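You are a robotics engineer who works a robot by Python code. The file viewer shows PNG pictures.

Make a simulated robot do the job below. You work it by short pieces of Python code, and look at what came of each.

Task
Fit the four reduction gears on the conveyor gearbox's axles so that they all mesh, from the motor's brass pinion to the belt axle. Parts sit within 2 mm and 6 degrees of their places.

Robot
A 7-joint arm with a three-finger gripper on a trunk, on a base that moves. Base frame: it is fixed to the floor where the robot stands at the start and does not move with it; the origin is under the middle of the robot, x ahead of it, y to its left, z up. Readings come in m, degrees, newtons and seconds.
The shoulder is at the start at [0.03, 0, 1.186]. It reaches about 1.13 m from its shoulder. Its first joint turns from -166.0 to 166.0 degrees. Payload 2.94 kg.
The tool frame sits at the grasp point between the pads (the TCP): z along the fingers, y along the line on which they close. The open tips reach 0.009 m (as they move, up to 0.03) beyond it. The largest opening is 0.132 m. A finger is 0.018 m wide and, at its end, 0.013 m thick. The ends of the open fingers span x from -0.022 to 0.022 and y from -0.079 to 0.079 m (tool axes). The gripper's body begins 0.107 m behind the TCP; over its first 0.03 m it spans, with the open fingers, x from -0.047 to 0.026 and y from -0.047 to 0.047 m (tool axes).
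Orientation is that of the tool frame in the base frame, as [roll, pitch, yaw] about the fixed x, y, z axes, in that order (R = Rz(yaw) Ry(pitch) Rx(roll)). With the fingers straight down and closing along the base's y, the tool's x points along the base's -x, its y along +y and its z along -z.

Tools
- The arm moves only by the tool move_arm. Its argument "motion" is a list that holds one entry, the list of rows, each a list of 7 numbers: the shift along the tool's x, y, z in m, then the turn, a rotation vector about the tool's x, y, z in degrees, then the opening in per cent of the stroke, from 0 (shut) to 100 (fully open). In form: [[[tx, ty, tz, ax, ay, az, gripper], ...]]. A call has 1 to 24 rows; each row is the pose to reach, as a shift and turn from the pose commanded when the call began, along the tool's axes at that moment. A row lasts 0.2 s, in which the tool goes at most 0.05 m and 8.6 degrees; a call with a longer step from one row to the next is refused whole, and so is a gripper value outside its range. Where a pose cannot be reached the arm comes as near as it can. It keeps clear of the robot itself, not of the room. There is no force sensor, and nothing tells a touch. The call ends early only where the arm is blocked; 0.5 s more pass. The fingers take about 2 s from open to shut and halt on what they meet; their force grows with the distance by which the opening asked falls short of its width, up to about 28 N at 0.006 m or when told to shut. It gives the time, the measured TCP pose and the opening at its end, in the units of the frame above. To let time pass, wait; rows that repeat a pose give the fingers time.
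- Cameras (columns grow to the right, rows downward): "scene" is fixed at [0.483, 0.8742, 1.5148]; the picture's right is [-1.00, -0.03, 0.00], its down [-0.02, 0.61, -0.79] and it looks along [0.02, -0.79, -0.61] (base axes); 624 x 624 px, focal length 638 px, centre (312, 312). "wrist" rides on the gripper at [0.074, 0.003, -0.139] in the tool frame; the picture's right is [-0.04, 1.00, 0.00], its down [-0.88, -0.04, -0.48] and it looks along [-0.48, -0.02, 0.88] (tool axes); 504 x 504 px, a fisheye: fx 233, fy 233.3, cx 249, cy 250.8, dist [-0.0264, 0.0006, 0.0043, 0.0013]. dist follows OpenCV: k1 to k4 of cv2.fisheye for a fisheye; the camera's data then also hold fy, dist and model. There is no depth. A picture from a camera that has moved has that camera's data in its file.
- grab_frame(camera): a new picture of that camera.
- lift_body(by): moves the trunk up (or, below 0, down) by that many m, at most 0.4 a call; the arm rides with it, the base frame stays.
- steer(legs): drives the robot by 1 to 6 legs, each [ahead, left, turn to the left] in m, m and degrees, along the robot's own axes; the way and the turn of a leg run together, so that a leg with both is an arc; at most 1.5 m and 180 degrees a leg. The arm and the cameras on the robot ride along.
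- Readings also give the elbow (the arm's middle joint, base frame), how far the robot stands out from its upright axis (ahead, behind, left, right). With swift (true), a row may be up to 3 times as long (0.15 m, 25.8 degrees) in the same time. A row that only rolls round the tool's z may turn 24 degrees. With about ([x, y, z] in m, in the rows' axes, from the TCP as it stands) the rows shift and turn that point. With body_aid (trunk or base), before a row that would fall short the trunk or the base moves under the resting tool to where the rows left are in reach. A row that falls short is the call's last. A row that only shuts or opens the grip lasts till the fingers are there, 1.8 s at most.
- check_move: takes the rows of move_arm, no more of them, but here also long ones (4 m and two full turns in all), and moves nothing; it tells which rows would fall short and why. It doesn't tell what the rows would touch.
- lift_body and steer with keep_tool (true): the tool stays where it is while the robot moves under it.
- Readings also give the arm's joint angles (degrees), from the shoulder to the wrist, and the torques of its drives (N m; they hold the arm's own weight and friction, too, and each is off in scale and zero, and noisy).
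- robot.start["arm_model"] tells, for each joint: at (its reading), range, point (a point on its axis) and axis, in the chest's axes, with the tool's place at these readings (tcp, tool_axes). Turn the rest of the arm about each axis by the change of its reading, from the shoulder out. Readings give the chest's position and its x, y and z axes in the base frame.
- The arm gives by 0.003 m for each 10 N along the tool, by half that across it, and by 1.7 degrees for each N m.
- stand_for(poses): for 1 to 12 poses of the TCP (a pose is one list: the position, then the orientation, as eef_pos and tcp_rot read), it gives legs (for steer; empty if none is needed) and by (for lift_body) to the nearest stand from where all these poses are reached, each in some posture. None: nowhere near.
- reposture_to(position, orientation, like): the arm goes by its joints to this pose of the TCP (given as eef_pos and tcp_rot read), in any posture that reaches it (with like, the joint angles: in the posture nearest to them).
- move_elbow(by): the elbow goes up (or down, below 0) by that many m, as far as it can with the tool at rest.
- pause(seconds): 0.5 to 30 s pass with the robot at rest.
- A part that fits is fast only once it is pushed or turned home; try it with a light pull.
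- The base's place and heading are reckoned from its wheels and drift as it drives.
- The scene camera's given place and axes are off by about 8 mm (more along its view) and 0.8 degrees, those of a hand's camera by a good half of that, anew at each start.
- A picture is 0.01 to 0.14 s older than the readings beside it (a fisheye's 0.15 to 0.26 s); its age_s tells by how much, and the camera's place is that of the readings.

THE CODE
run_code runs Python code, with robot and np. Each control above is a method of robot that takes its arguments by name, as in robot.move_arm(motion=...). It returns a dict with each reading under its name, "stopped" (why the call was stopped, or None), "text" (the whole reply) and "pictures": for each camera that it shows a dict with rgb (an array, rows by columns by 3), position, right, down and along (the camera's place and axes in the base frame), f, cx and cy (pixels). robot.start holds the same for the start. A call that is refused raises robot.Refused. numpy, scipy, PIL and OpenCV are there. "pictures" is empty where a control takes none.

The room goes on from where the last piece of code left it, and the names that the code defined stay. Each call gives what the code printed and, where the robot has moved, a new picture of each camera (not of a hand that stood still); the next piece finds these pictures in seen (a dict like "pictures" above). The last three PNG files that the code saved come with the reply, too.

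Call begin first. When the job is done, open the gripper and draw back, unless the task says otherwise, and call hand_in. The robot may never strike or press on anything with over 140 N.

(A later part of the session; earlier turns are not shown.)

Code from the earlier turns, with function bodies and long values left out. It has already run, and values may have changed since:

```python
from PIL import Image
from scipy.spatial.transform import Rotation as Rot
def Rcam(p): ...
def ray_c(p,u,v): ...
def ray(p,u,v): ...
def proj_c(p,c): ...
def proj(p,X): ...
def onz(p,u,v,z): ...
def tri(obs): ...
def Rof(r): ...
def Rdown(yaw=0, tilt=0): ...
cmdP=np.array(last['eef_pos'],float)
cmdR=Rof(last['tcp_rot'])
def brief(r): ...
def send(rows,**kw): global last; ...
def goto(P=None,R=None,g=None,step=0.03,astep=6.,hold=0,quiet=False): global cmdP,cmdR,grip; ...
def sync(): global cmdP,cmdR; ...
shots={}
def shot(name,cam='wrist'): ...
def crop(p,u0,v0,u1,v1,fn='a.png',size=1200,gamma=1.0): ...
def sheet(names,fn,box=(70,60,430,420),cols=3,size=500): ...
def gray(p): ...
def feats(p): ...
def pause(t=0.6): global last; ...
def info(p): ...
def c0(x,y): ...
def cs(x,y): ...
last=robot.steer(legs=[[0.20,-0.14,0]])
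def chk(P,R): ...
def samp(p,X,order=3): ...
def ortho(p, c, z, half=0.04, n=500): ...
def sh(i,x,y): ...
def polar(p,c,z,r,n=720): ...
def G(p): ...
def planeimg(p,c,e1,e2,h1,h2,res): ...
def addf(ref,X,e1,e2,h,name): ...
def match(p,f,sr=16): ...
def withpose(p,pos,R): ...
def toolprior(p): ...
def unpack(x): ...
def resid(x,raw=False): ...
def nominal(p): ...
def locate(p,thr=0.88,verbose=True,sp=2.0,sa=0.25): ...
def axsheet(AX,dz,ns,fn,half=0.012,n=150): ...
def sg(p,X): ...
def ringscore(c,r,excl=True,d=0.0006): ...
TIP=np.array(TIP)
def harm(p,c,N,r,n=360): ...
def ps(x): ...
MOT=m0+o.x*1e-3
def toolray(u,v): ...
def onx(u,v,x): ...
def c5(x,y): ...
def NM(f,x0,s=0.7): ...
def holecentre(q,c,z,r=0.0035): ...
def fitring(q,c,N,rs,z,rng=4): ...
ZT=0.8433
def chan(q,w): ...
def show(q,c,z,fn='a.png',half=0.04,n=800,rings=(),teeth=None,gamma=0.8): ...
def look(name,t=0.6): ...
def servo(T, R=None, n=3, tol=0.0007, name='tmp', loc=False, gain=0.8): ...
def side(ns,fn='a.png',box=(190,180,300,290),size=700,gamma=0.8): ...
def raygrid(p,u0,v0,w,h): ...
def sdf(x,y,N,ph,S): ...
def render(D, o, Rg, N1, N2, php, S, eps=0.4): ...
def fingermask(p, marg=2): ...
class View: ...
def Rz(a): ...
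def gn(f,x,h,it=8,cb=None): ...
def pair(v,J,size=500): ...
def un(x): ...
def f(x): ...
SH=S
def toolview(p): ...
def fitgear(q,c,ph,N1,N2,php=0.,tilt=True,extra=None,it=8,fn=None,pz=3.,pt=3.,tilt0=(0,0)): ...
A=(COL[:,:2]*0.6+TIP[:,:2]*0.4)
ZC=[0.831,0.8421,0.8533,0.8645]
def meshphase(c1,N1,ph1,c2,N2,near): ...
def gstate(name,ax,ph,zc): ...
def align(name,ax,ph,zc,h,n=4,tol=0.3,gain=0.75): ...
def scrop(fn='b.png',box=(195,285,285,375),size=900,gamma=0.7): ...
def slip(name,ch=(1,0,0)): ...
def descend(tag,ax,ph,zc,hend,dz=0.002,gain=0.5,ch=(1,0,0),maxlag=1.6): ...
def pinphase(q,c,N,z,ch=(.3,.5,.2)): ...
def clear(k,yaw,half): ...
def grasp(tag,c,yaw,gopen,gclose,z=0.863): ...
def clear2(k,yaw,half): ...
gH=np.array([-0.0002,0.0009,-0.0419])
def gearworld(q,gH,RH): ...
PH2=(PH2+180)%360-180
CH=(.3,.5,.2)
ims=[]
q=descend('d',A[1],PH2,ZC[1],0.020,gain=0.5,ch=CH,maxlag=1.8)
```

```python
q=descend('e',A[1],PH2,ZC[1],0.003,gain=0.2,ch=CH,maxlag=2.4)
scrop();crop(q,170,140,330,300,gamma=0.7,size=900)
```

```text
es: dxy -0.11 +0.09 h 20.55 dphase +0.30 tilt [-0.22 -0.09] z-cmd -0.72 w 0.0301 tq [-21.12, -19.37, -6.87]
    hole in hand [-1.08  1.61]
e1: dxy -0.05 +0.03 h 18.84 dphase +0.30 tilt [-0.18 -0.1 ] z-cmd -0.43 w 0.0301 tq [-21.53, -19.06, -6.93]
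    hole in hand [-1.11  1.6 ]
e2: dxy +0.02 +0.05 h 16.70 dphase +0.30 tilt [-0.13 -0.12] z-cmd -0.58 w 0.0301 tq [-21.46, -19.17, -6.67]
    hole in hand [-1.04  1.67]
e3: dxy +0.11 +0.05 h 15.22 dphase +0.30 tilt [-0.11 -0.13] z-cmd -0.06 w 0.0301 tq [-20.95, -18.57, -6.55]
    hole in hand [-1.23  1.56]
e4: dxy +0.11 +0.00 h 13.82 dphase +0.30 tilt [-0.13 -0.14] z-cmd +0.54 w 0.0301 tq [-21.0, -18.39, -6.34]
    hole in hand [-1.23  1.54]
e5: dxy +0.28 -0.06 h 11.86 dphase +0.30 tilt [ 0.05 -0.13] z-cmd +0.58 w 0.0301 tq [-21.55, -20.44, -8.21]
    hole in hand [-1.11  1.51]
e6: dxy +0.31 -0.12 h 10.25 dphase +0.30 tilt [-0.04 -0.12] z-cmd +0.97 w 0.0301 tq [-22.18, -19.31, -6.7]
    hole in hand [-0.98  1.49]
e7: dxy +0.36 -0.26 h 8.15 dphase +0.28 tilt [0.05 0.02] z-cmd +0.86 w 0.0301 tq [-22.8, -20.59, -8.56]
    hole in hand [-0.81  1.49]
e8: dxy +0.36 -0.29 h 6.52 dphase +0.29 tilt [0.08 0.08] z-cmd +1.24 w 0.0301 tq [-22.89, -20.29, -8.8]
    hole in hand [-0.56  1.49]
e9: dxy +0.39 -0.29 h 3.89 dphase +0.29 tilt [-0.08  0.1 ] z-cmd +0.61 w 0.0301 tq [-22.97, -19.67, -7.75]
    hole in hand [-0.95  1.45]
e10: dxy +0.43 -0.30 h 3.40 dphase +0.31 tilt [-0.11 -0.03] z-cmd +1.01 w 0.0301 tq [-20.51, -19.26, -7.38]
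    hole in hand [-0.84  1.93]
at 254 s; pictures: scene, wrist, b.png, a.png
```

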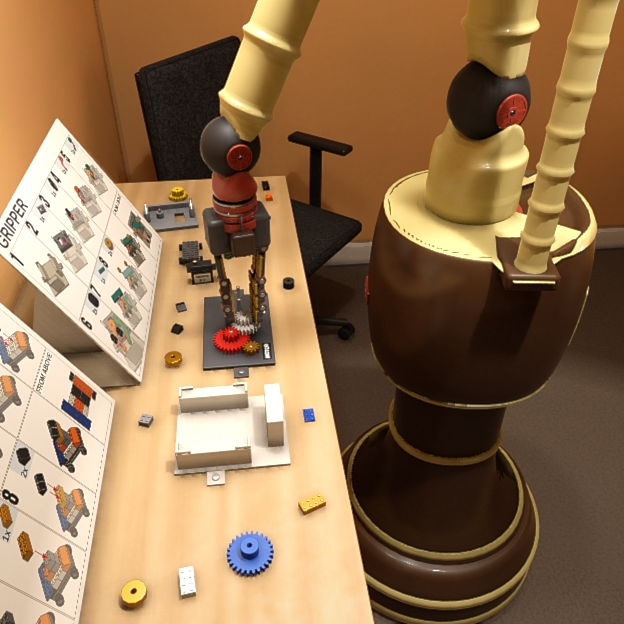

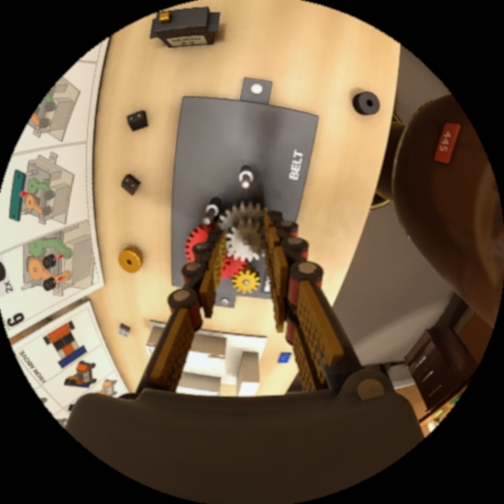

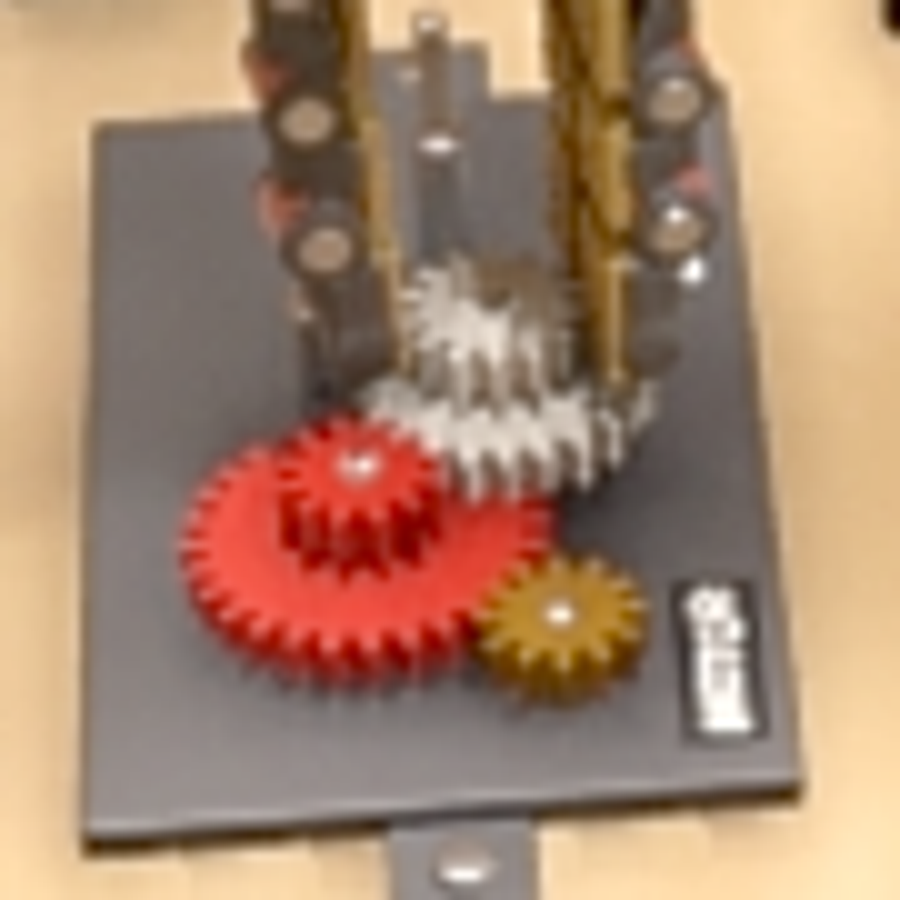

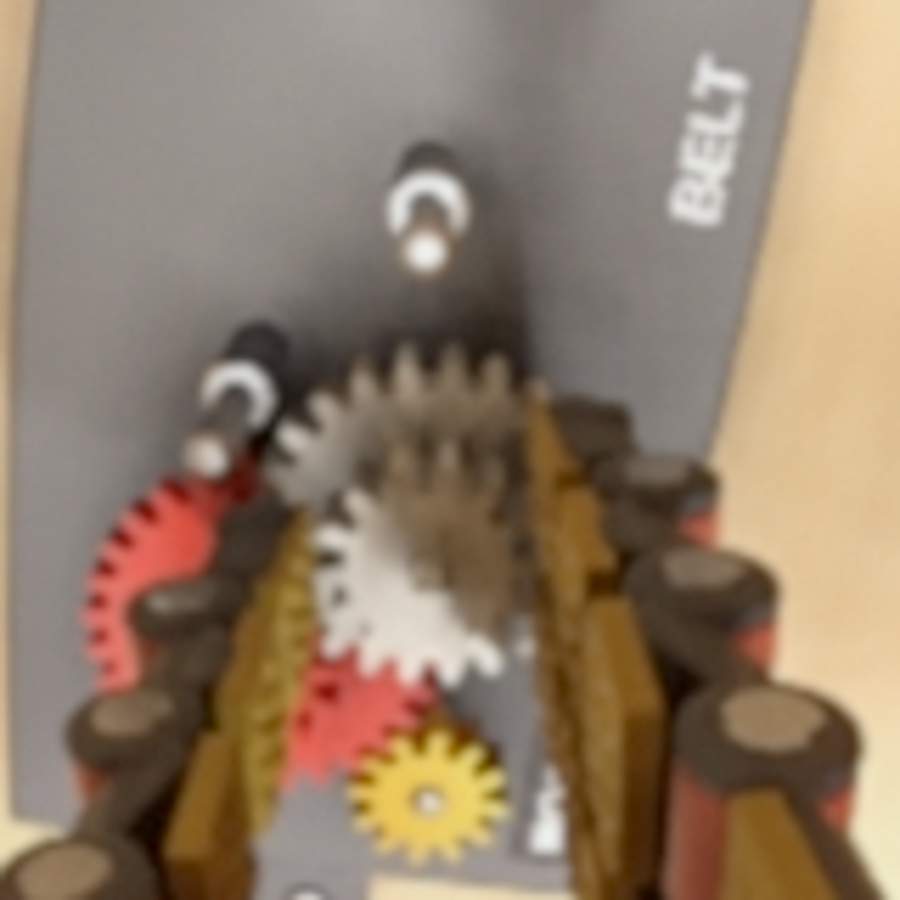

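```python
def seat(k,ph,n=4):
    q,c,_,_=gstate('se',A[k],ph,ZC[k])
    for i in range(n):
        z=c[2];goto(cmdP+[0,0,-0.0013],quiet=True);q,c,_,_=gstate(f'se{i}',A[k],ph,ZC[k])
        if q['TP'][2]-cmdP[2]>0.0019: break
    return q
q=seat(1,PH2)
goto(cmdP+[0,0,0.0015],quiet=True)
goto(g=28.5,hold=2);q,_,_,_=gstate('e12',A[1],PH2,ZC[1])
goto(cmdP+[0,0,0.036],step=0.006);goto(cmdP+[0,0,0.02],g=60,step=0.015,hold=3)
pause();q=locate(shot('v2'))
c,Rw,x=fitgear(q,np.r_[A[1],ZC[1]+0.002],PH2,24,14,fn='c.png',pz=0.2);print(A[1],ZC[1],PH2)
scrop();crop(q,170,140,330,300,gamma=0.7,size=900)
```

```text
se: dxy +0.44 -0.30 h 3.42 dphase +0.31 tilt [-0.09 -0.05] z-cmd +1.03 w 0.0301 tq [-20.96, -18.57, -7.31]
se0: dxy +0.44 -0.29 h 3.43 dphase +0.30 tilt [-0.18 -0.08] z-cmd +2.34 w 0.0301 tq [-19.14, -16.72, -5.94]
t 256.5 pos [0.6103, 0.0452, 0.8854] rot [179.7, -0.1, -69.8] w 0.037 stop None
e12: dxy -0.26 -0.49 h 1.89 dphase +0.31 tilt [-0.08 -0.03] z-cmd -0.70 w 0.037 tq [-22.04, -19.74, -6.67]
t 258.6 pos [0.6091, 0.0432, 0.9234] rot [179.7, -0.1, -69.8] w 0.037 stop None
t 259.7 pos [0.6115, 0.0461, 0.9425] rot [179.7, -0.2, -69.9] w 0.0788 stop None
loc n 32 med 0.12 TCP [0.6116 0.0428 0.9434] vs cmd [ 2.36 -2.65  0.78] rot vs cmd [-0.09  0.06  0.1 ] sd [0.13 0.12 0.14 0.05 0.05 0.02]
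gear [610.77  42.68 844.86] phase 174.39 tilt [ 0.45 -0.38] err 7.69
[0.61031999 0.04307356] 0.8421 174.24669650875092
at 260 s; pictures: scene, wrist, c.png, b.png, a.png
```

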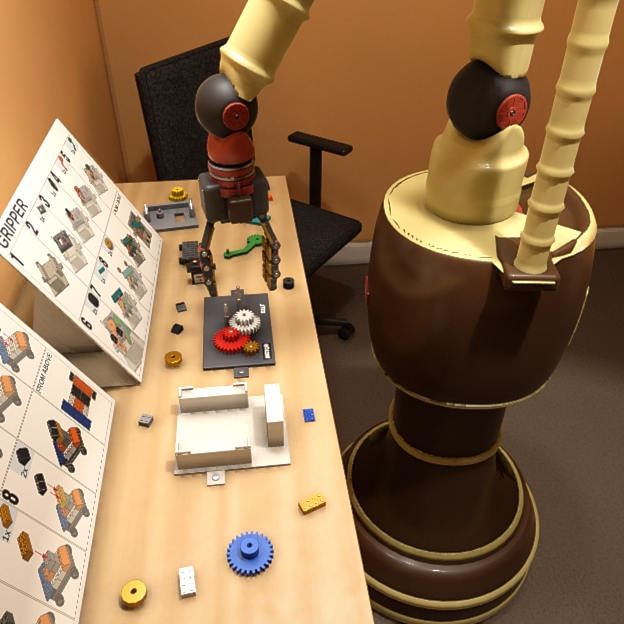

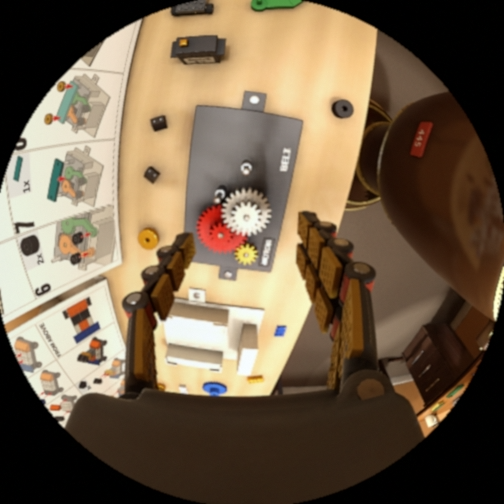

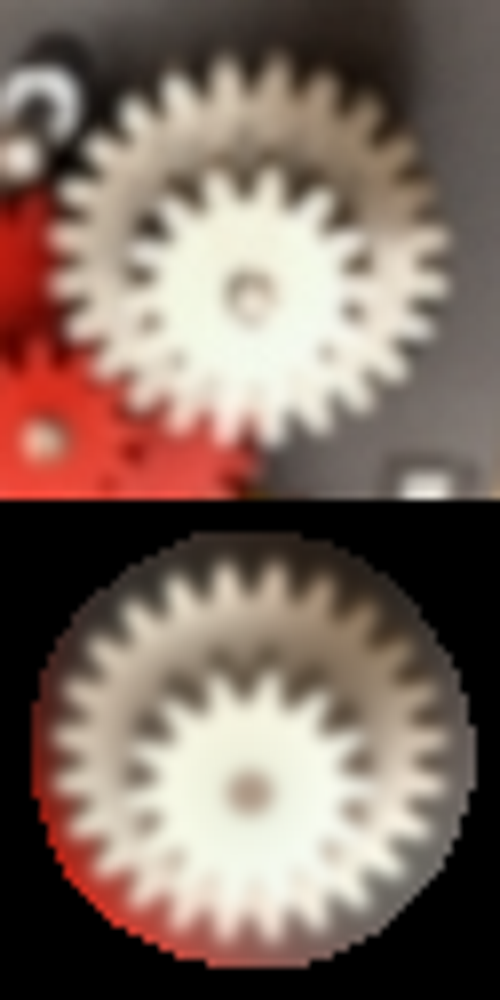

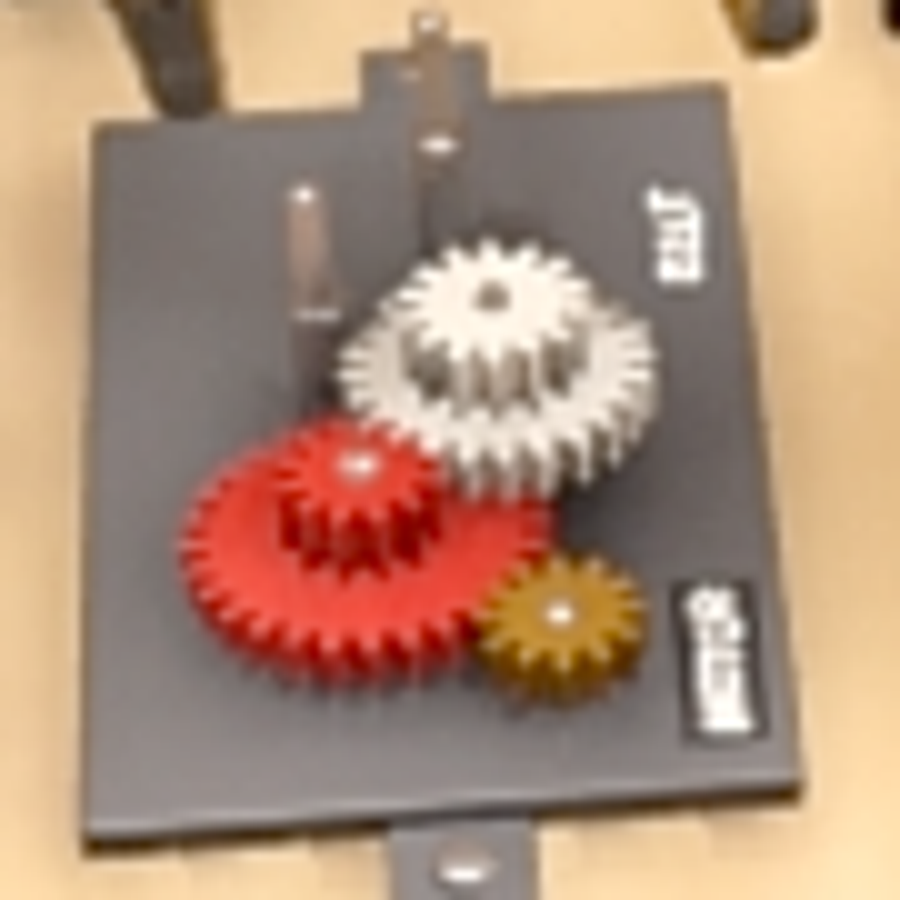

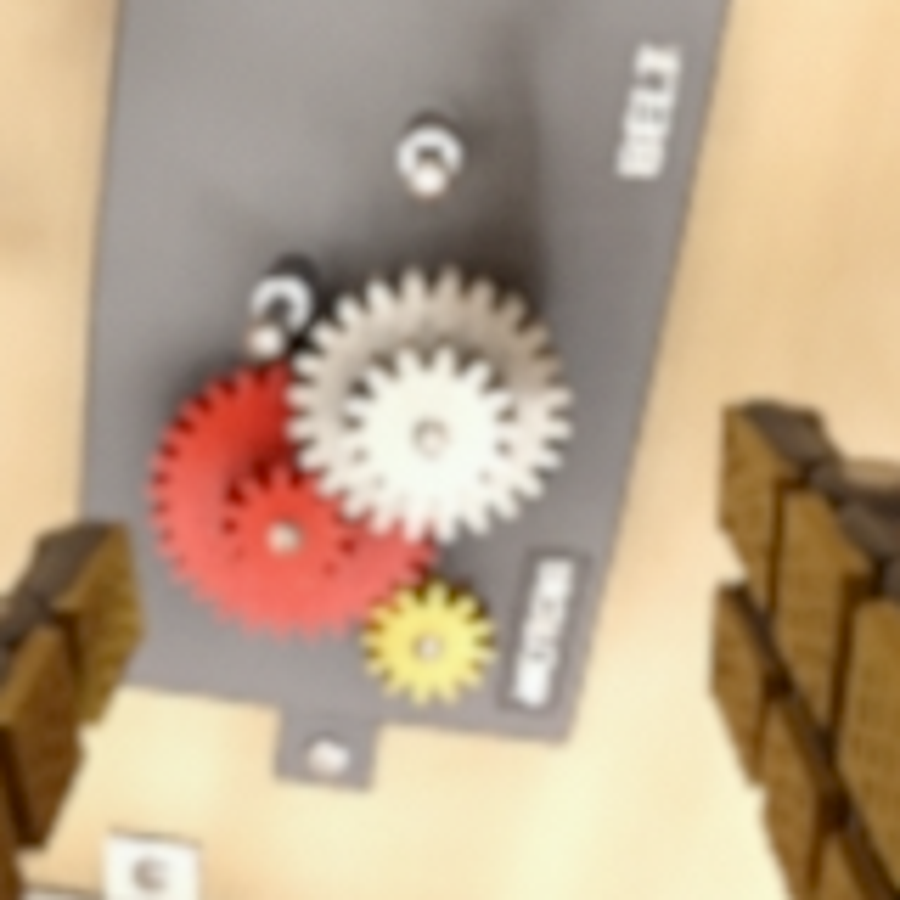

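```python
def survey(tag,views):
    out=[]
    for i,(P_,y,t) in enumerate(views):
        goto(P_,Rdown(y,t),quiet=True);pause();out.append(locate(shot(f'{tag}{i}'),verbose=False))
    return out
goto([0.62,0.05,0.96],Rdown(90),g=100)
QS=survey('u',[((0.62,0.03,0.935),90,0),((0.62,0.04,0.94),45,-20),((0.62,0.05,0.935),0,-30),((0.66,0.05,0.935),0,0),((0.62,0.06,0.94),-45,-25),((0.62,0.07,0.935),-90,-20),((0.62,0.02,0.935),-90,0)])
goto([0.62,0.03,0.97],Rdown(-30))
def topfit(QS,c0,N,ch=(.3,.5,.2)):
    qs=[chan(q,ch) for q in QS]
    def ps(x): return -abs(sum(harm(p,c0+x*1e-3,N,(N+d)*1e-3) for p in qs for d in (-1,0,1)))
    o=NM(ps,[0,0,0.]);c=c0+o.x*1e-3
    hs=[sum(harm(p,c,N,(N+d)*1e-3) for d in (-1,0,1))/3 for p in qs]
    print(np.round(c*1e3,2),'phase',round(np.degrees(np.angle(sum(hs)))/N,2),[(round(np.degrees(np.angle(h))/N,1),round(abs(h))) for h in hs]);return c
topfit(QS,MOT,12);cr=topfit(QS,np.r_[A[0],0.854],12,(1,0,0));cw=topfit(QS,np.r_[A[1],0.865],14)
Image.fromarray(np.vstack([np.hstack([show(q,c,c[2],None,half=0.02,n=240,rings=(0.003,r),gamma=1) for q in QS]) for c,r in ((cr,0.014),(cw,0.016))])).save('a.png')
u,v=proj(QS[2],np.r_[A[1],0.85]).astype(int);crop(QS[2],u-70,v-70,u+70,v+70,'b.png',size=900)
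u,v=proj(QS[5],np.r_[A[1],0.85]).astype(int);crop(QS[5],u-70,v-70,u+70,v+70,'c.png',size=900)
```

```text
t 262.0 pos [0.6198, 0.0487, 0.9595] rot [-180.0, 0.0, -90.1] w 0.1314 stop None
t 281.7 pos [0.6026, 0.0302, 0.9626] rot [175.4, 8.7, 149.9] w 0.1314 stop None
[594.93  94.89 842.66] phase 8.5 [(np.float64(8.5), 20), (np.float64(8.7), 18), (np.float64(8.8), 32), (np.float64(8.5), 26), (np.float64(8.5), 46), (np.float64(8.2), 35), (np.float64(8.4), 36)]
[629.57  73.82 854.  ] phase -7.56 [(np.float64(-9.6), 10), (np.float64(-8.3), 10), (np.float64(-7.2), 10), (np.float64(-7.4), 13), (np.float64(-6.9), 19), (np.float64(-7.1), 24), (np.float64(-7.7), 14)]
[610.5   42.94 864.8 ] phase -5.53 [(np.float64(-5.7), 27), (np.float64(-5.6), 27), (np.float64(-5.6), 35), (np.float64(-5.4), 30), (np.float64(-5.6), 42), (np.float64(-5.2), 25), (np.float64(-5.4), 27)]
at 282 s; pictures: scene, wrist, a.png, b.png, c.png
```

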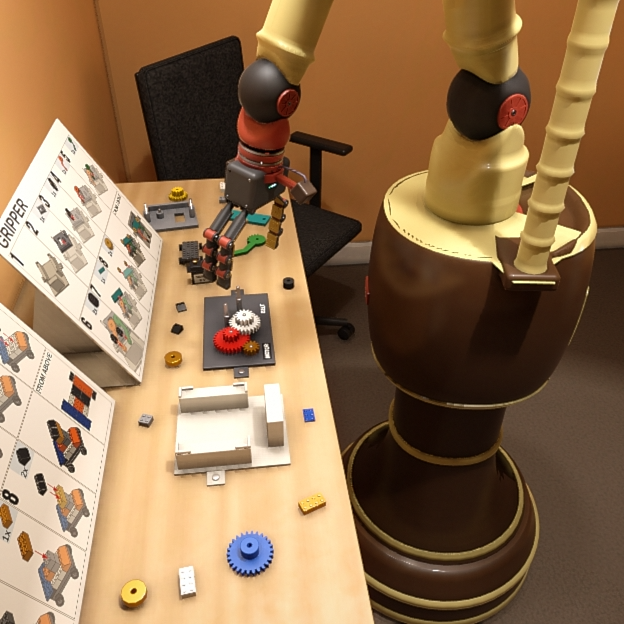

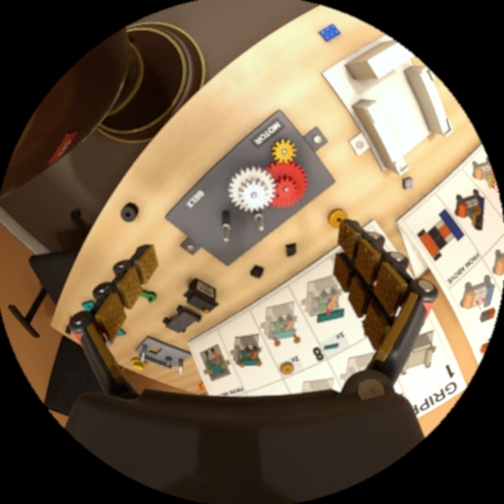

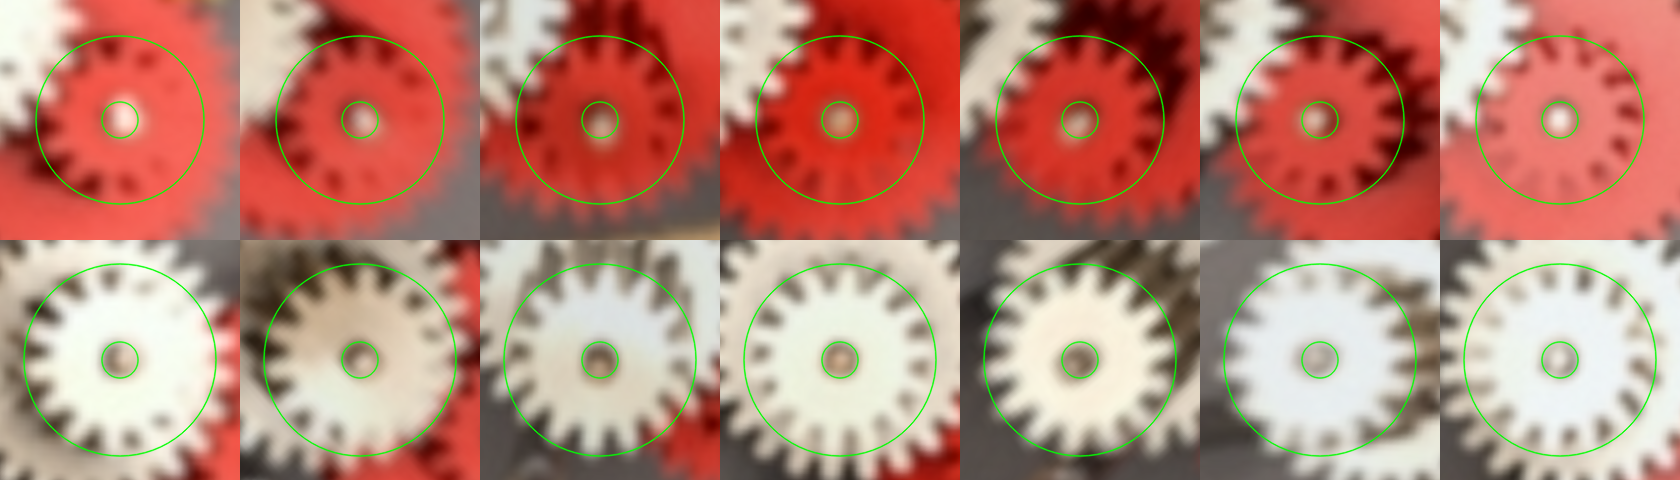

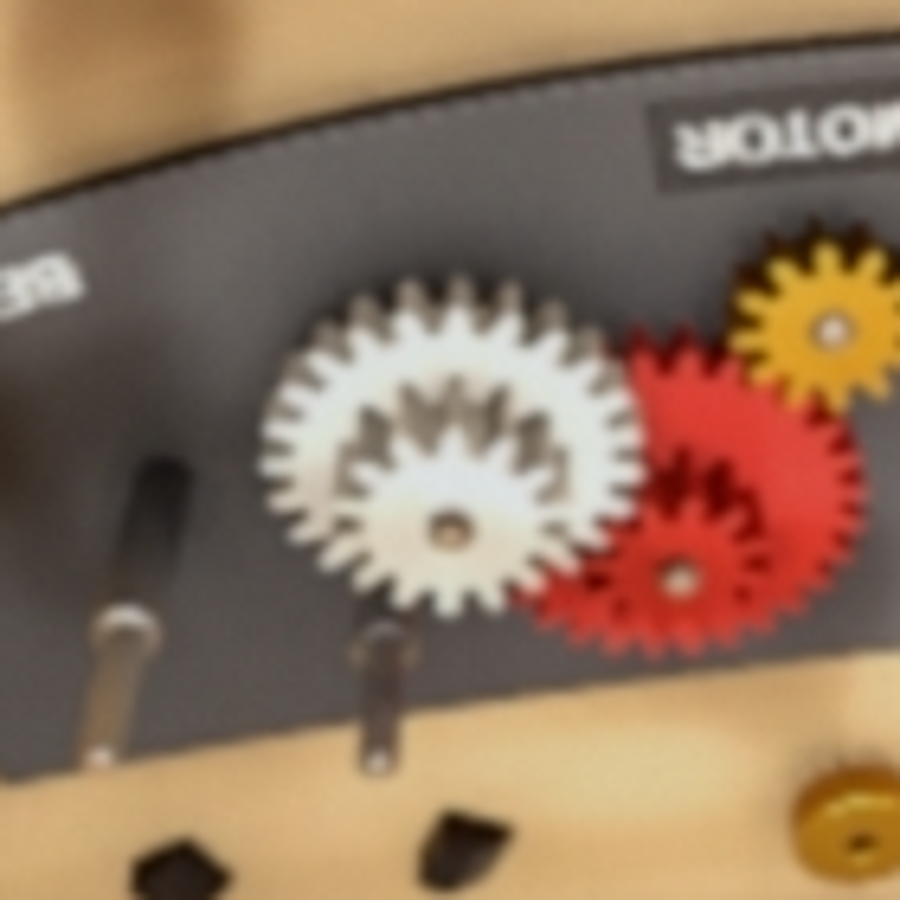

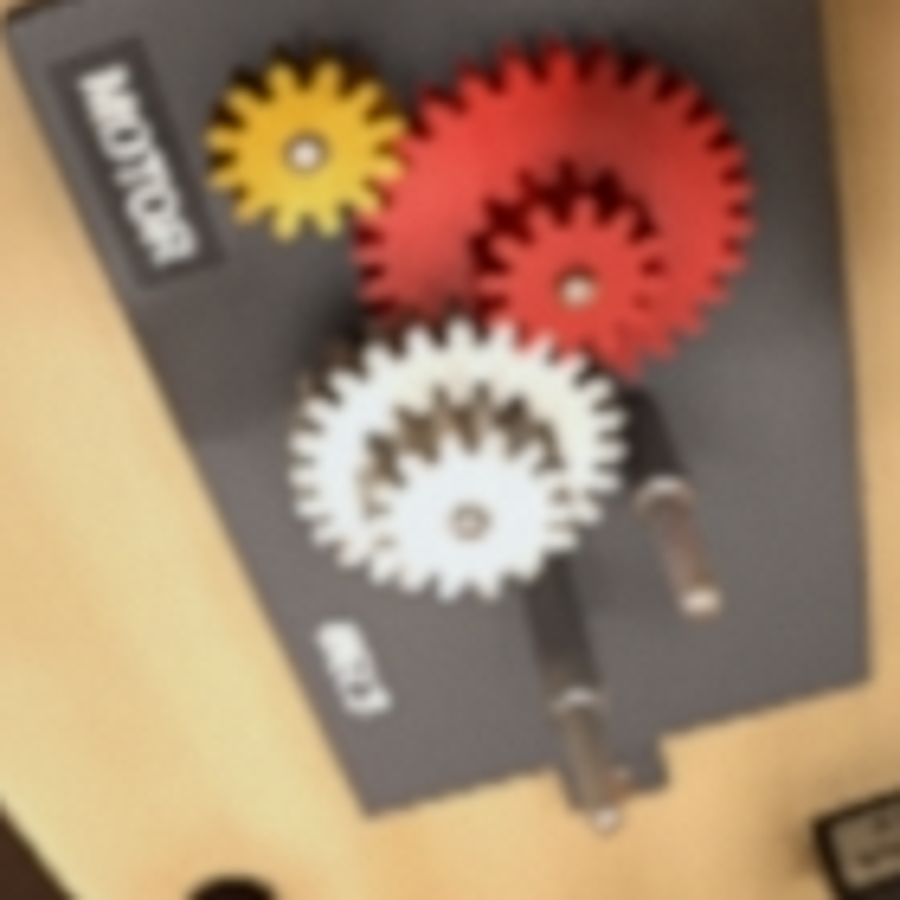

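```python
print(last['text'])
for i in range(7):
    p=shots[f'u{i}'];print(i,p['cmdP'],p['P'],np.round(Rot.from_matrix(p['R']@p['cmdR'].T).as_rotvec(degrees=True),1))
```

```text
time: 281.7
eef_pos: [0.6026, 0.0302, 0.9626]
tcp_rot: [175.4, 8.7, 149.9]
gripper_width: 0.1314
joint angles: [-27.2, 18.2, -6.3, 143.3, 163.4, -16.7, -107.5]
joint torques: [0.24, -21.67, -12.8, -6.44, -0.03, 0.71, 0.02]
elbow: [0.363, -0.0678, 1.5848]
joints allow a turn about the tool's z of: [280.0, -60.0]
trunk travel left (down, up): [-0.227, 0.313]
robot x, y, heading: [0.1946, -0.1383, 0.1]
stands out: [0.465, 0.299, 0.276, 0.271]
chest position: [0.1983, -0.1364, 1.1625]
chest axes: [[1.0, -0.0005, -0.0031], [0.0005, 1.0, -0.0023], [0.0031, 0.0023, 1.0]]
0 [0.62  0.03  0.935] [0.6214 0.0304 0.9355] [-0.  -0.  -0.1]
1 [0.62 0.04 0.94] [0.62   0.039  0.9403] [-0.3  0.1  0.1]
2 [0.62  0.05  0.935] [0.6199 0.0499 0.935 ] [-0.3  0.1 -0.1]
3 [0.66  0.05  0.935] [0.6472 0.0494 0.9355] [-0.3 -9.9  0.1]
4 [0.62 0.06 0.94] [0.607  0.0613 0.9345] [-0.2 -9.5  0.2]
5 [0.62  0.07  0.935] [0.6075 0.0727 0.9282] [-0.5 -9.7  0. ]
6 [0.62  0.02  0.935] [0.6062 0.0198 0.9289] [ 0.  -9.6  0.2]
at 282 s; pictures: none, as the robot has not moved
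```

```python
_goto=goto
def goto(*a,**k):
    r=_goto(*a,**k)
    dp=np.linalg.norm(np.array(r['eef_pos'])-cmdP);da=Rot.from_matrix(Rof(r['tcp_rot'])@cmdR.T).magnitude()*57.3
    if dp>0.008 or da>2 or r['stopped']:
        print(r['text']);sync();raise RuntimeError(f'fell short {dp:.4f} {da:.1f}')
    return r
sync()
goto(cmdP+[0,0,0.13])
last=robot.reposture_to(position=[0.60,-0.10,1.10],orientation=[180,0,180],like=[-5,-10,30,110,0,50,5]);print(last['text']);pause();sync()
```

```text
t 282.4 pos [0.6015, 0.0288, 0.9707] rot [175.3, 8.6, 149.8] w 0.1314 stop None
time: 282.4
eef_pos: [0.6015, 0.0288, 0.9707]
tcp_rot: [175.3, 8.6, 149.8]
gripper_width: 0.1314
joint angles: [-27.0, 17.1, -6.8, 143.4, 164.7, -17.9, -108.8]
joint torques: [-0.41, -20.75, -12.92, -7.24, -0.08, 0.45, 0.12]
elbow: [0.3568, -0.0727, 1.5897]
out of reach, approached as far as the arm can: row 1 (row 1: joint 4, 5 at its end (1 is at the shoulder); short by 0.018 m and 0.0 degrees)
joints allow a turn about the tool's z of: [280.0, -60.0]
trunk travel left (down, up): [-0.227, 0.313]
robot x, y, heading: [0.1946, -0.1383, 0.1]
stands out: [0.465, 0.299, 0.276, 0.271]
chest position: [0.1982, -0.1366, 1.1625]
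chest axes: [[1.0, -0.0005, -0.0031], [0.0005, 1.0, -0.0021], [0.0031, 0.0021, 1.0]]
Traceback (most recent call last):
  File "code44", line 10, in <module>
    goto(cmdP+[0,0,0.13])
    ~~~~^^^^^^^^^^^^^^^^^
  File "code44", line 7, in goto
    print(r['text']);sync();raise RuntimeError(f'fell short {dp:.4f} {da:.1f}')
                            ^^^^^^^^^^^^^^^^^^^^^^^^^^^^^^^^^^^^^^^^^^^^^^^^^^^
RuntimeError: fell short 0.1219 0.2
at 282 s; pictures: scene, wrist
```

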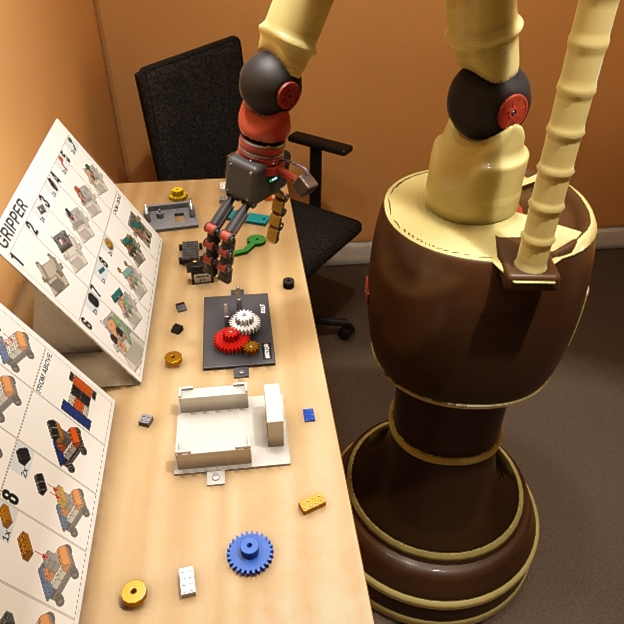

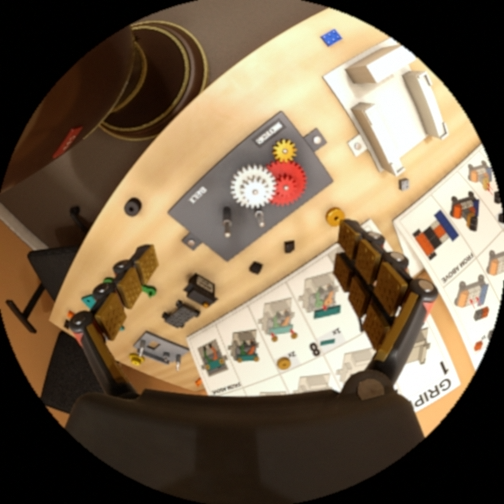

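```python
last=robot.lift_body(by=0.14);brief(last)
last=robot.reposture_to(position=[0.62,-0.05,1.13],orientation=[180,0,180],like=[-12,-5,30,110,0,45,12]);print(last['text']);pause();sync()
```

```text
t 284.7 pos [0.6015, 0.0297, 1.1105] rot [175.4, 8.7, 149.7] w 0.1314 stop None
time: 289.5
eef_pos: [0.6206, -0.0507, 1.1296]
tcp_rot: [-180.0, -0.3, 179.7]
gripper_width: 0.1314
joint angles: [-12.5, 15.1, -7.7, 137.2, 0.1, 35.6, 12.7]
joint torques: [-0.47, -20.95, -13.27, -7.93, -0.08, 0.05, 0.04]
elbow: [0.351, -0.1137, 1.7092]
trunk travel left (down, up): [-0.367, 0.173]
robot x, y, heading: [0.1946, -0.1382, 0.1]
stands out: [0.487, 0.299, 0.275, 0.271]
chest position: [0.1985, -0.1361, 1.2796]
chest axes: [[1.0, -0.0005, -0.0035], [0.0005, 1.0, -0.0016], [0.0035, 0.0016, 1.0]]
at 290 s; pictures: scene, wrist
```

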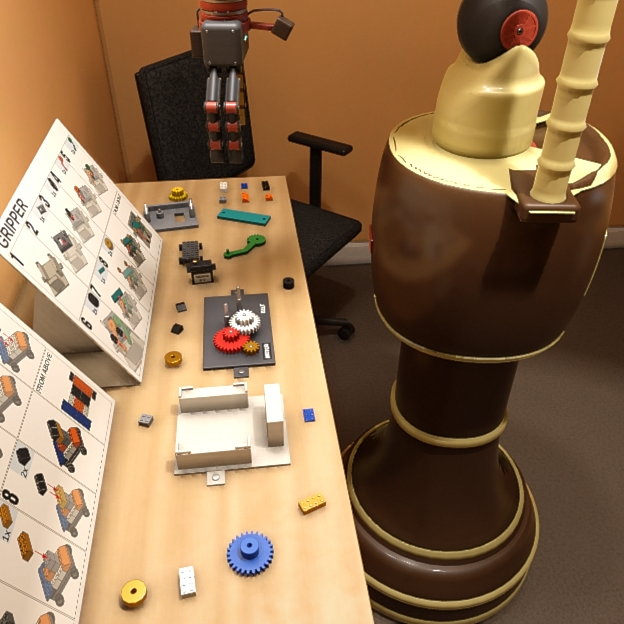

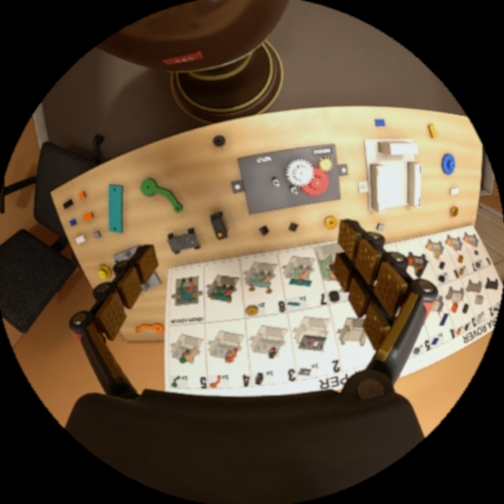

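```python
last=robot.lift_body(by=-0.10);pause();sync();brief(last)
goto([0.70,-0.36,1.0],Rdown(0),g=34)
goto([0.8186,-0.438,0.97],Rdown(0))
goto([0.8186,-0.438,0.90],Rdown(0));q=look('ya');print(last['joint angles'],last['chest position'])
for n in ('y0','y1','y4','ya'): print(pinphase(nominal(shots[n]),np.array([0.8186,-0.438,0]),12,ZT))
h,ph,_=pinphase(q,np.array([0.8186,-0.438,0]),12,ZT)
print(fitring(q,h,20,[0.0195,0.0205],0.8305))
show(q,h,0.832,half=0.1,n=1000,rings=(0.022,0.04,0.05))
```

```text
t 292.5 pos [0.6215, -0.0498, 1.0298] rot [-180.0, -0.3, 179.7] w 0.1314 stop None
t 295.9 pos [0.6998, -0.3589, 1.0013] rot [-179.9, 0.2, -180.0] w 0.0452 stop None
t 297.5 pos [0.8189, -0.4349, 0.9714] rot [-180.0, 0.3, -180.0] w 0.0452 stop None
t 298.7 pos [0.8204, -0.4376, 0.9012] rot [-179.9, 0.3, -180.0] w 0.0452 stop None
[26.7, 48.8, -3.9, 93.8, 0.2, 40.8, -27.0] [0.2018, -0.141, 1.1785]
(array([ 0.81834782, -0.4376868 ,  0.8433    ]), np.float64(-0.32494602445647247), np.float64(30.025857919218208))
(array([ 0.81788919, -0.43816614,  0.8433    ]), np.float64(0.9729000830682747), np.float64(27.00580050355525))
(array([ 0.81804277, -0.43780868,  0.8433    ]), np.float64(0.07387968504149739), np.float64(32.71701618723517))
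(array([ 0.8180456 , -0.43787954,  0.8433    ]), np.float64(0.1583676499136865), np.float64(21.460252747043942))
(array([ 0.81836642, -0.43776944,  0.8305    ]), np.float64(-5.750860301174916), np.float64(16.964700666849055))
at 299 s; pictures: scene, wrist, a.png
```

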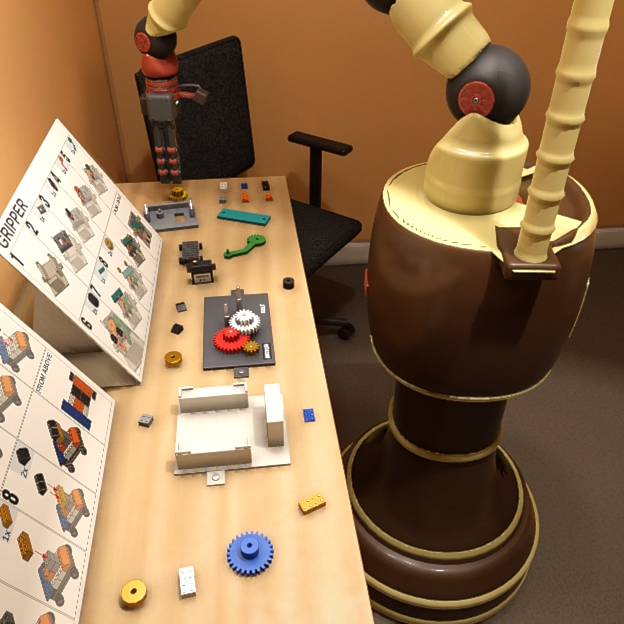

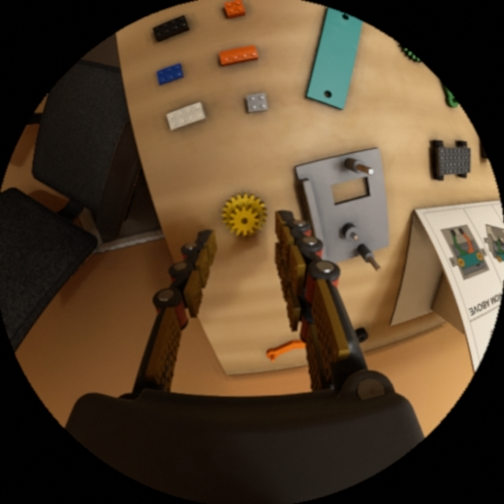

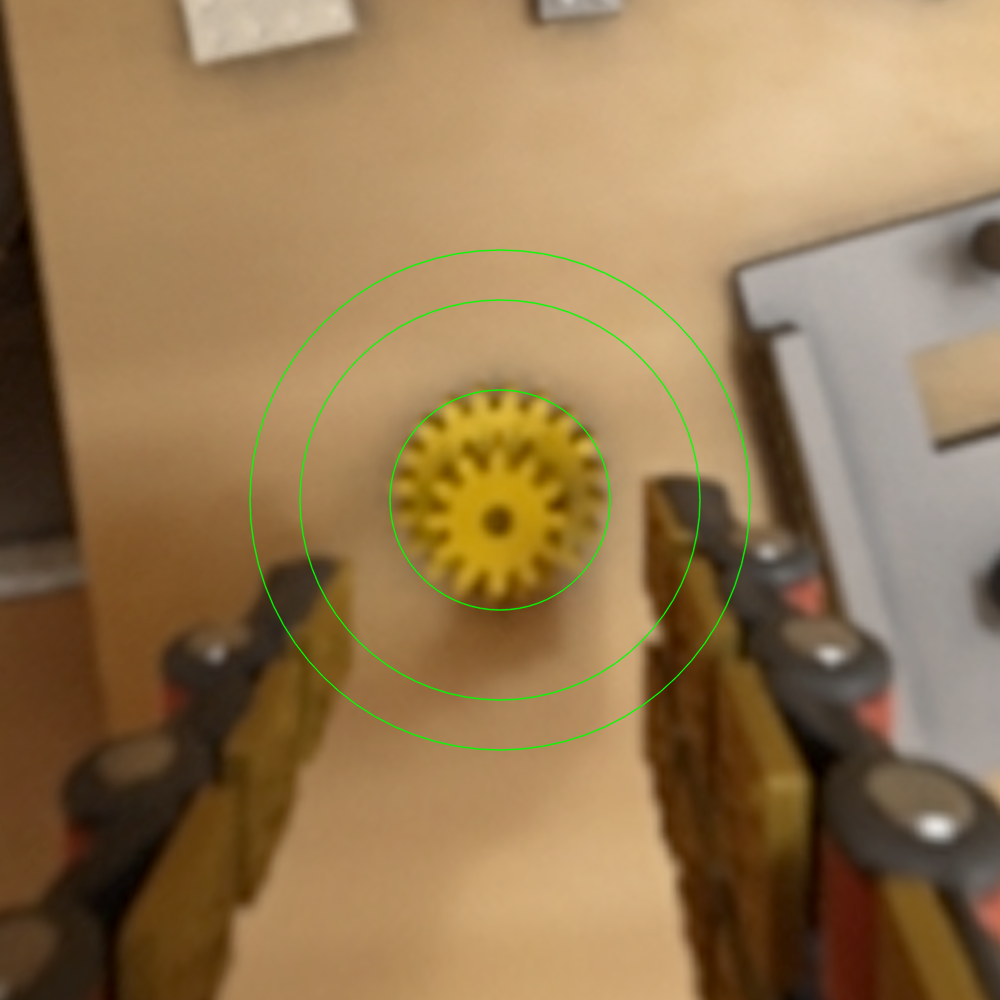

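```python
q=grasp('yg',[0.8181,-0.4379],0.3,32,0,z=0.8635)
print(q['TP']);fitgear(toolview(shots['yg0']),[0,0,-0.0408],30.0,20,12,fn='a.png',pz=0.5,pt=0.5)
```

```text
t 300.4 pos [0.8198, -0.4371, 0.8752] rot [179.8, 0.2, -179.5] w 0.0418 stop None
  err mm [-2.69 -1.03 -1.12] deg [-0.18  0.16 -0.25]
  err mm [-0.64  0.11 -1.69] deg [-0.18  0.12 -0.26]
  err mm [1.36 0.07 0.11] deg [-0.17  0.12 -0.27]
  err mm [-0.08  0.94 -0.16] deg [-0.15 -0.    0.27]
  err mm [-0.27  0.14 -0.26] deg [-0.22 -0.01  0.23]
[ 0.81837436 -0.43804113  0.86375532]
gear [ -0.31  -0.65 -40.5 ] phase 30.26 tilt [-0.33  0.11] err 4.43
at 307 s; pictures: scene, wrist, a.png
```

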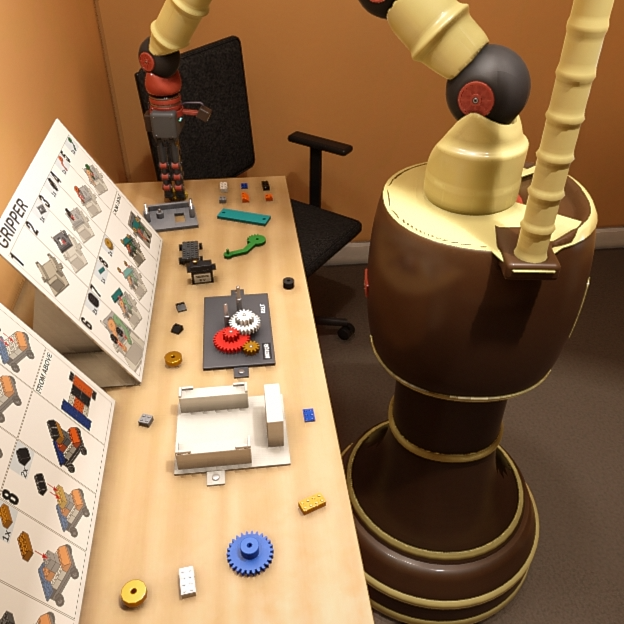

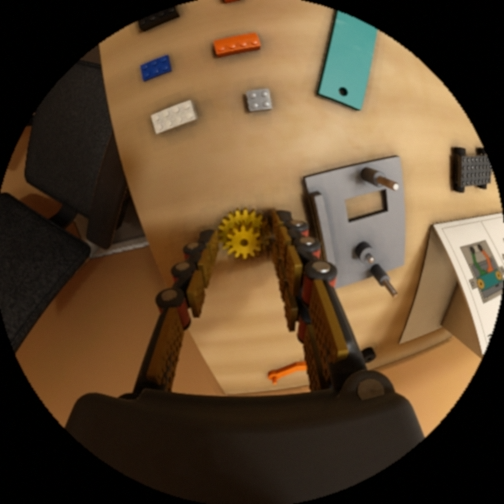

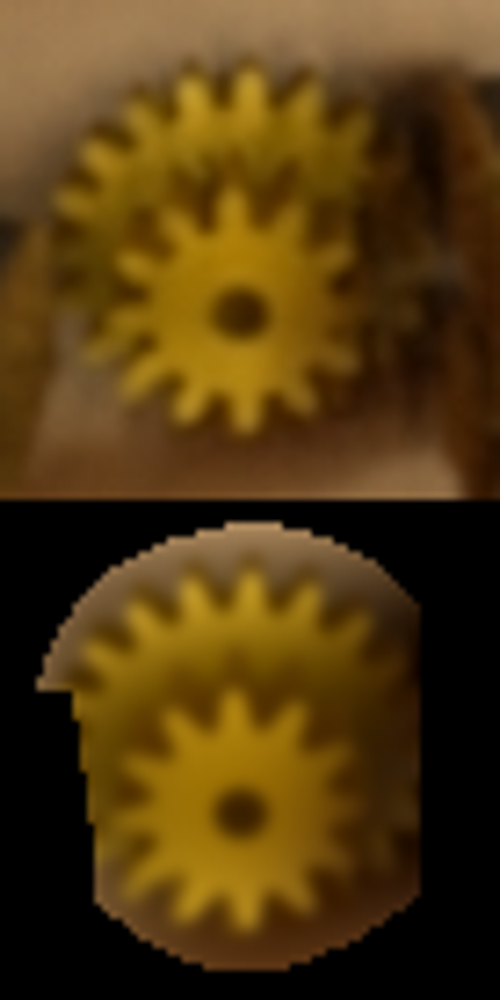

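```python
goto(g=24,hold=1); q0=look('yg1')
goto(g=16.5,hold=3); q1=look('yg2',1.0); brief(last); print(q0['TP'],q1['TP'])
goto(cmdP+[0,0,0.015],step=0.004); q2=look('yg3')
goto(cmdP+[-0.01,0,0.06],step=0.015); q3=look('yg4')
side(['yg2','yg3','yg4'],size=520)
for n in ('yg1','yg2','yg3','yg4'):
    fitgear(toolview(shots[n]),[0,0,-0.041],30.2,20,12,fn='b.png',pz=0.1,pt=0.5)
```

```text
t 307.7 pos [0.8183, -0.4378, 0.8637] rot [179.8, 0.2, -179.8] w 0.0311 stop None
t 309.7 pos [0.8183, -0.4375, 0.8639] rot [-179.8, 0.1, -179.7] w 0.0259 stop None
t 310.7 pos [0.8182, -0.4376, 0.8639] rot [-179.8, 0.1, -179.7] w 0.0259 stop None
[ 0.81805828 -0.43740833  0.86300446] [ 0.81751424 -0.43722483  0.86330899]
t 311.9 pos [0.8179, -0.4372, 0.8783] rot [-179.8, 0.1, -179.7] w 0.0259 stop None
t 314.0 pos [0.8073, -0.4382, 0.9393] rot [-179.8, 0.0, -179.7] w 0.0259 stop None
gear [  0.76  -0.87 -40.97] phase 29.91 tilt [-0.24  0.23] err 4.28
gear [  0.98   0.93 -40.99] phase 29.74 tilt [-0.56 -0.5 ] err 3.2
gear [  0.53   0.96 -40.97] phase 30.02 tilt [-0.49  0.66] err 3.94
gear [  0.63   1.02 -41.04] phase 30.29 tilt [-0.54  0.27] err 3.62
at 315 s; pictures: scene, wrist, a.png, b.png
```

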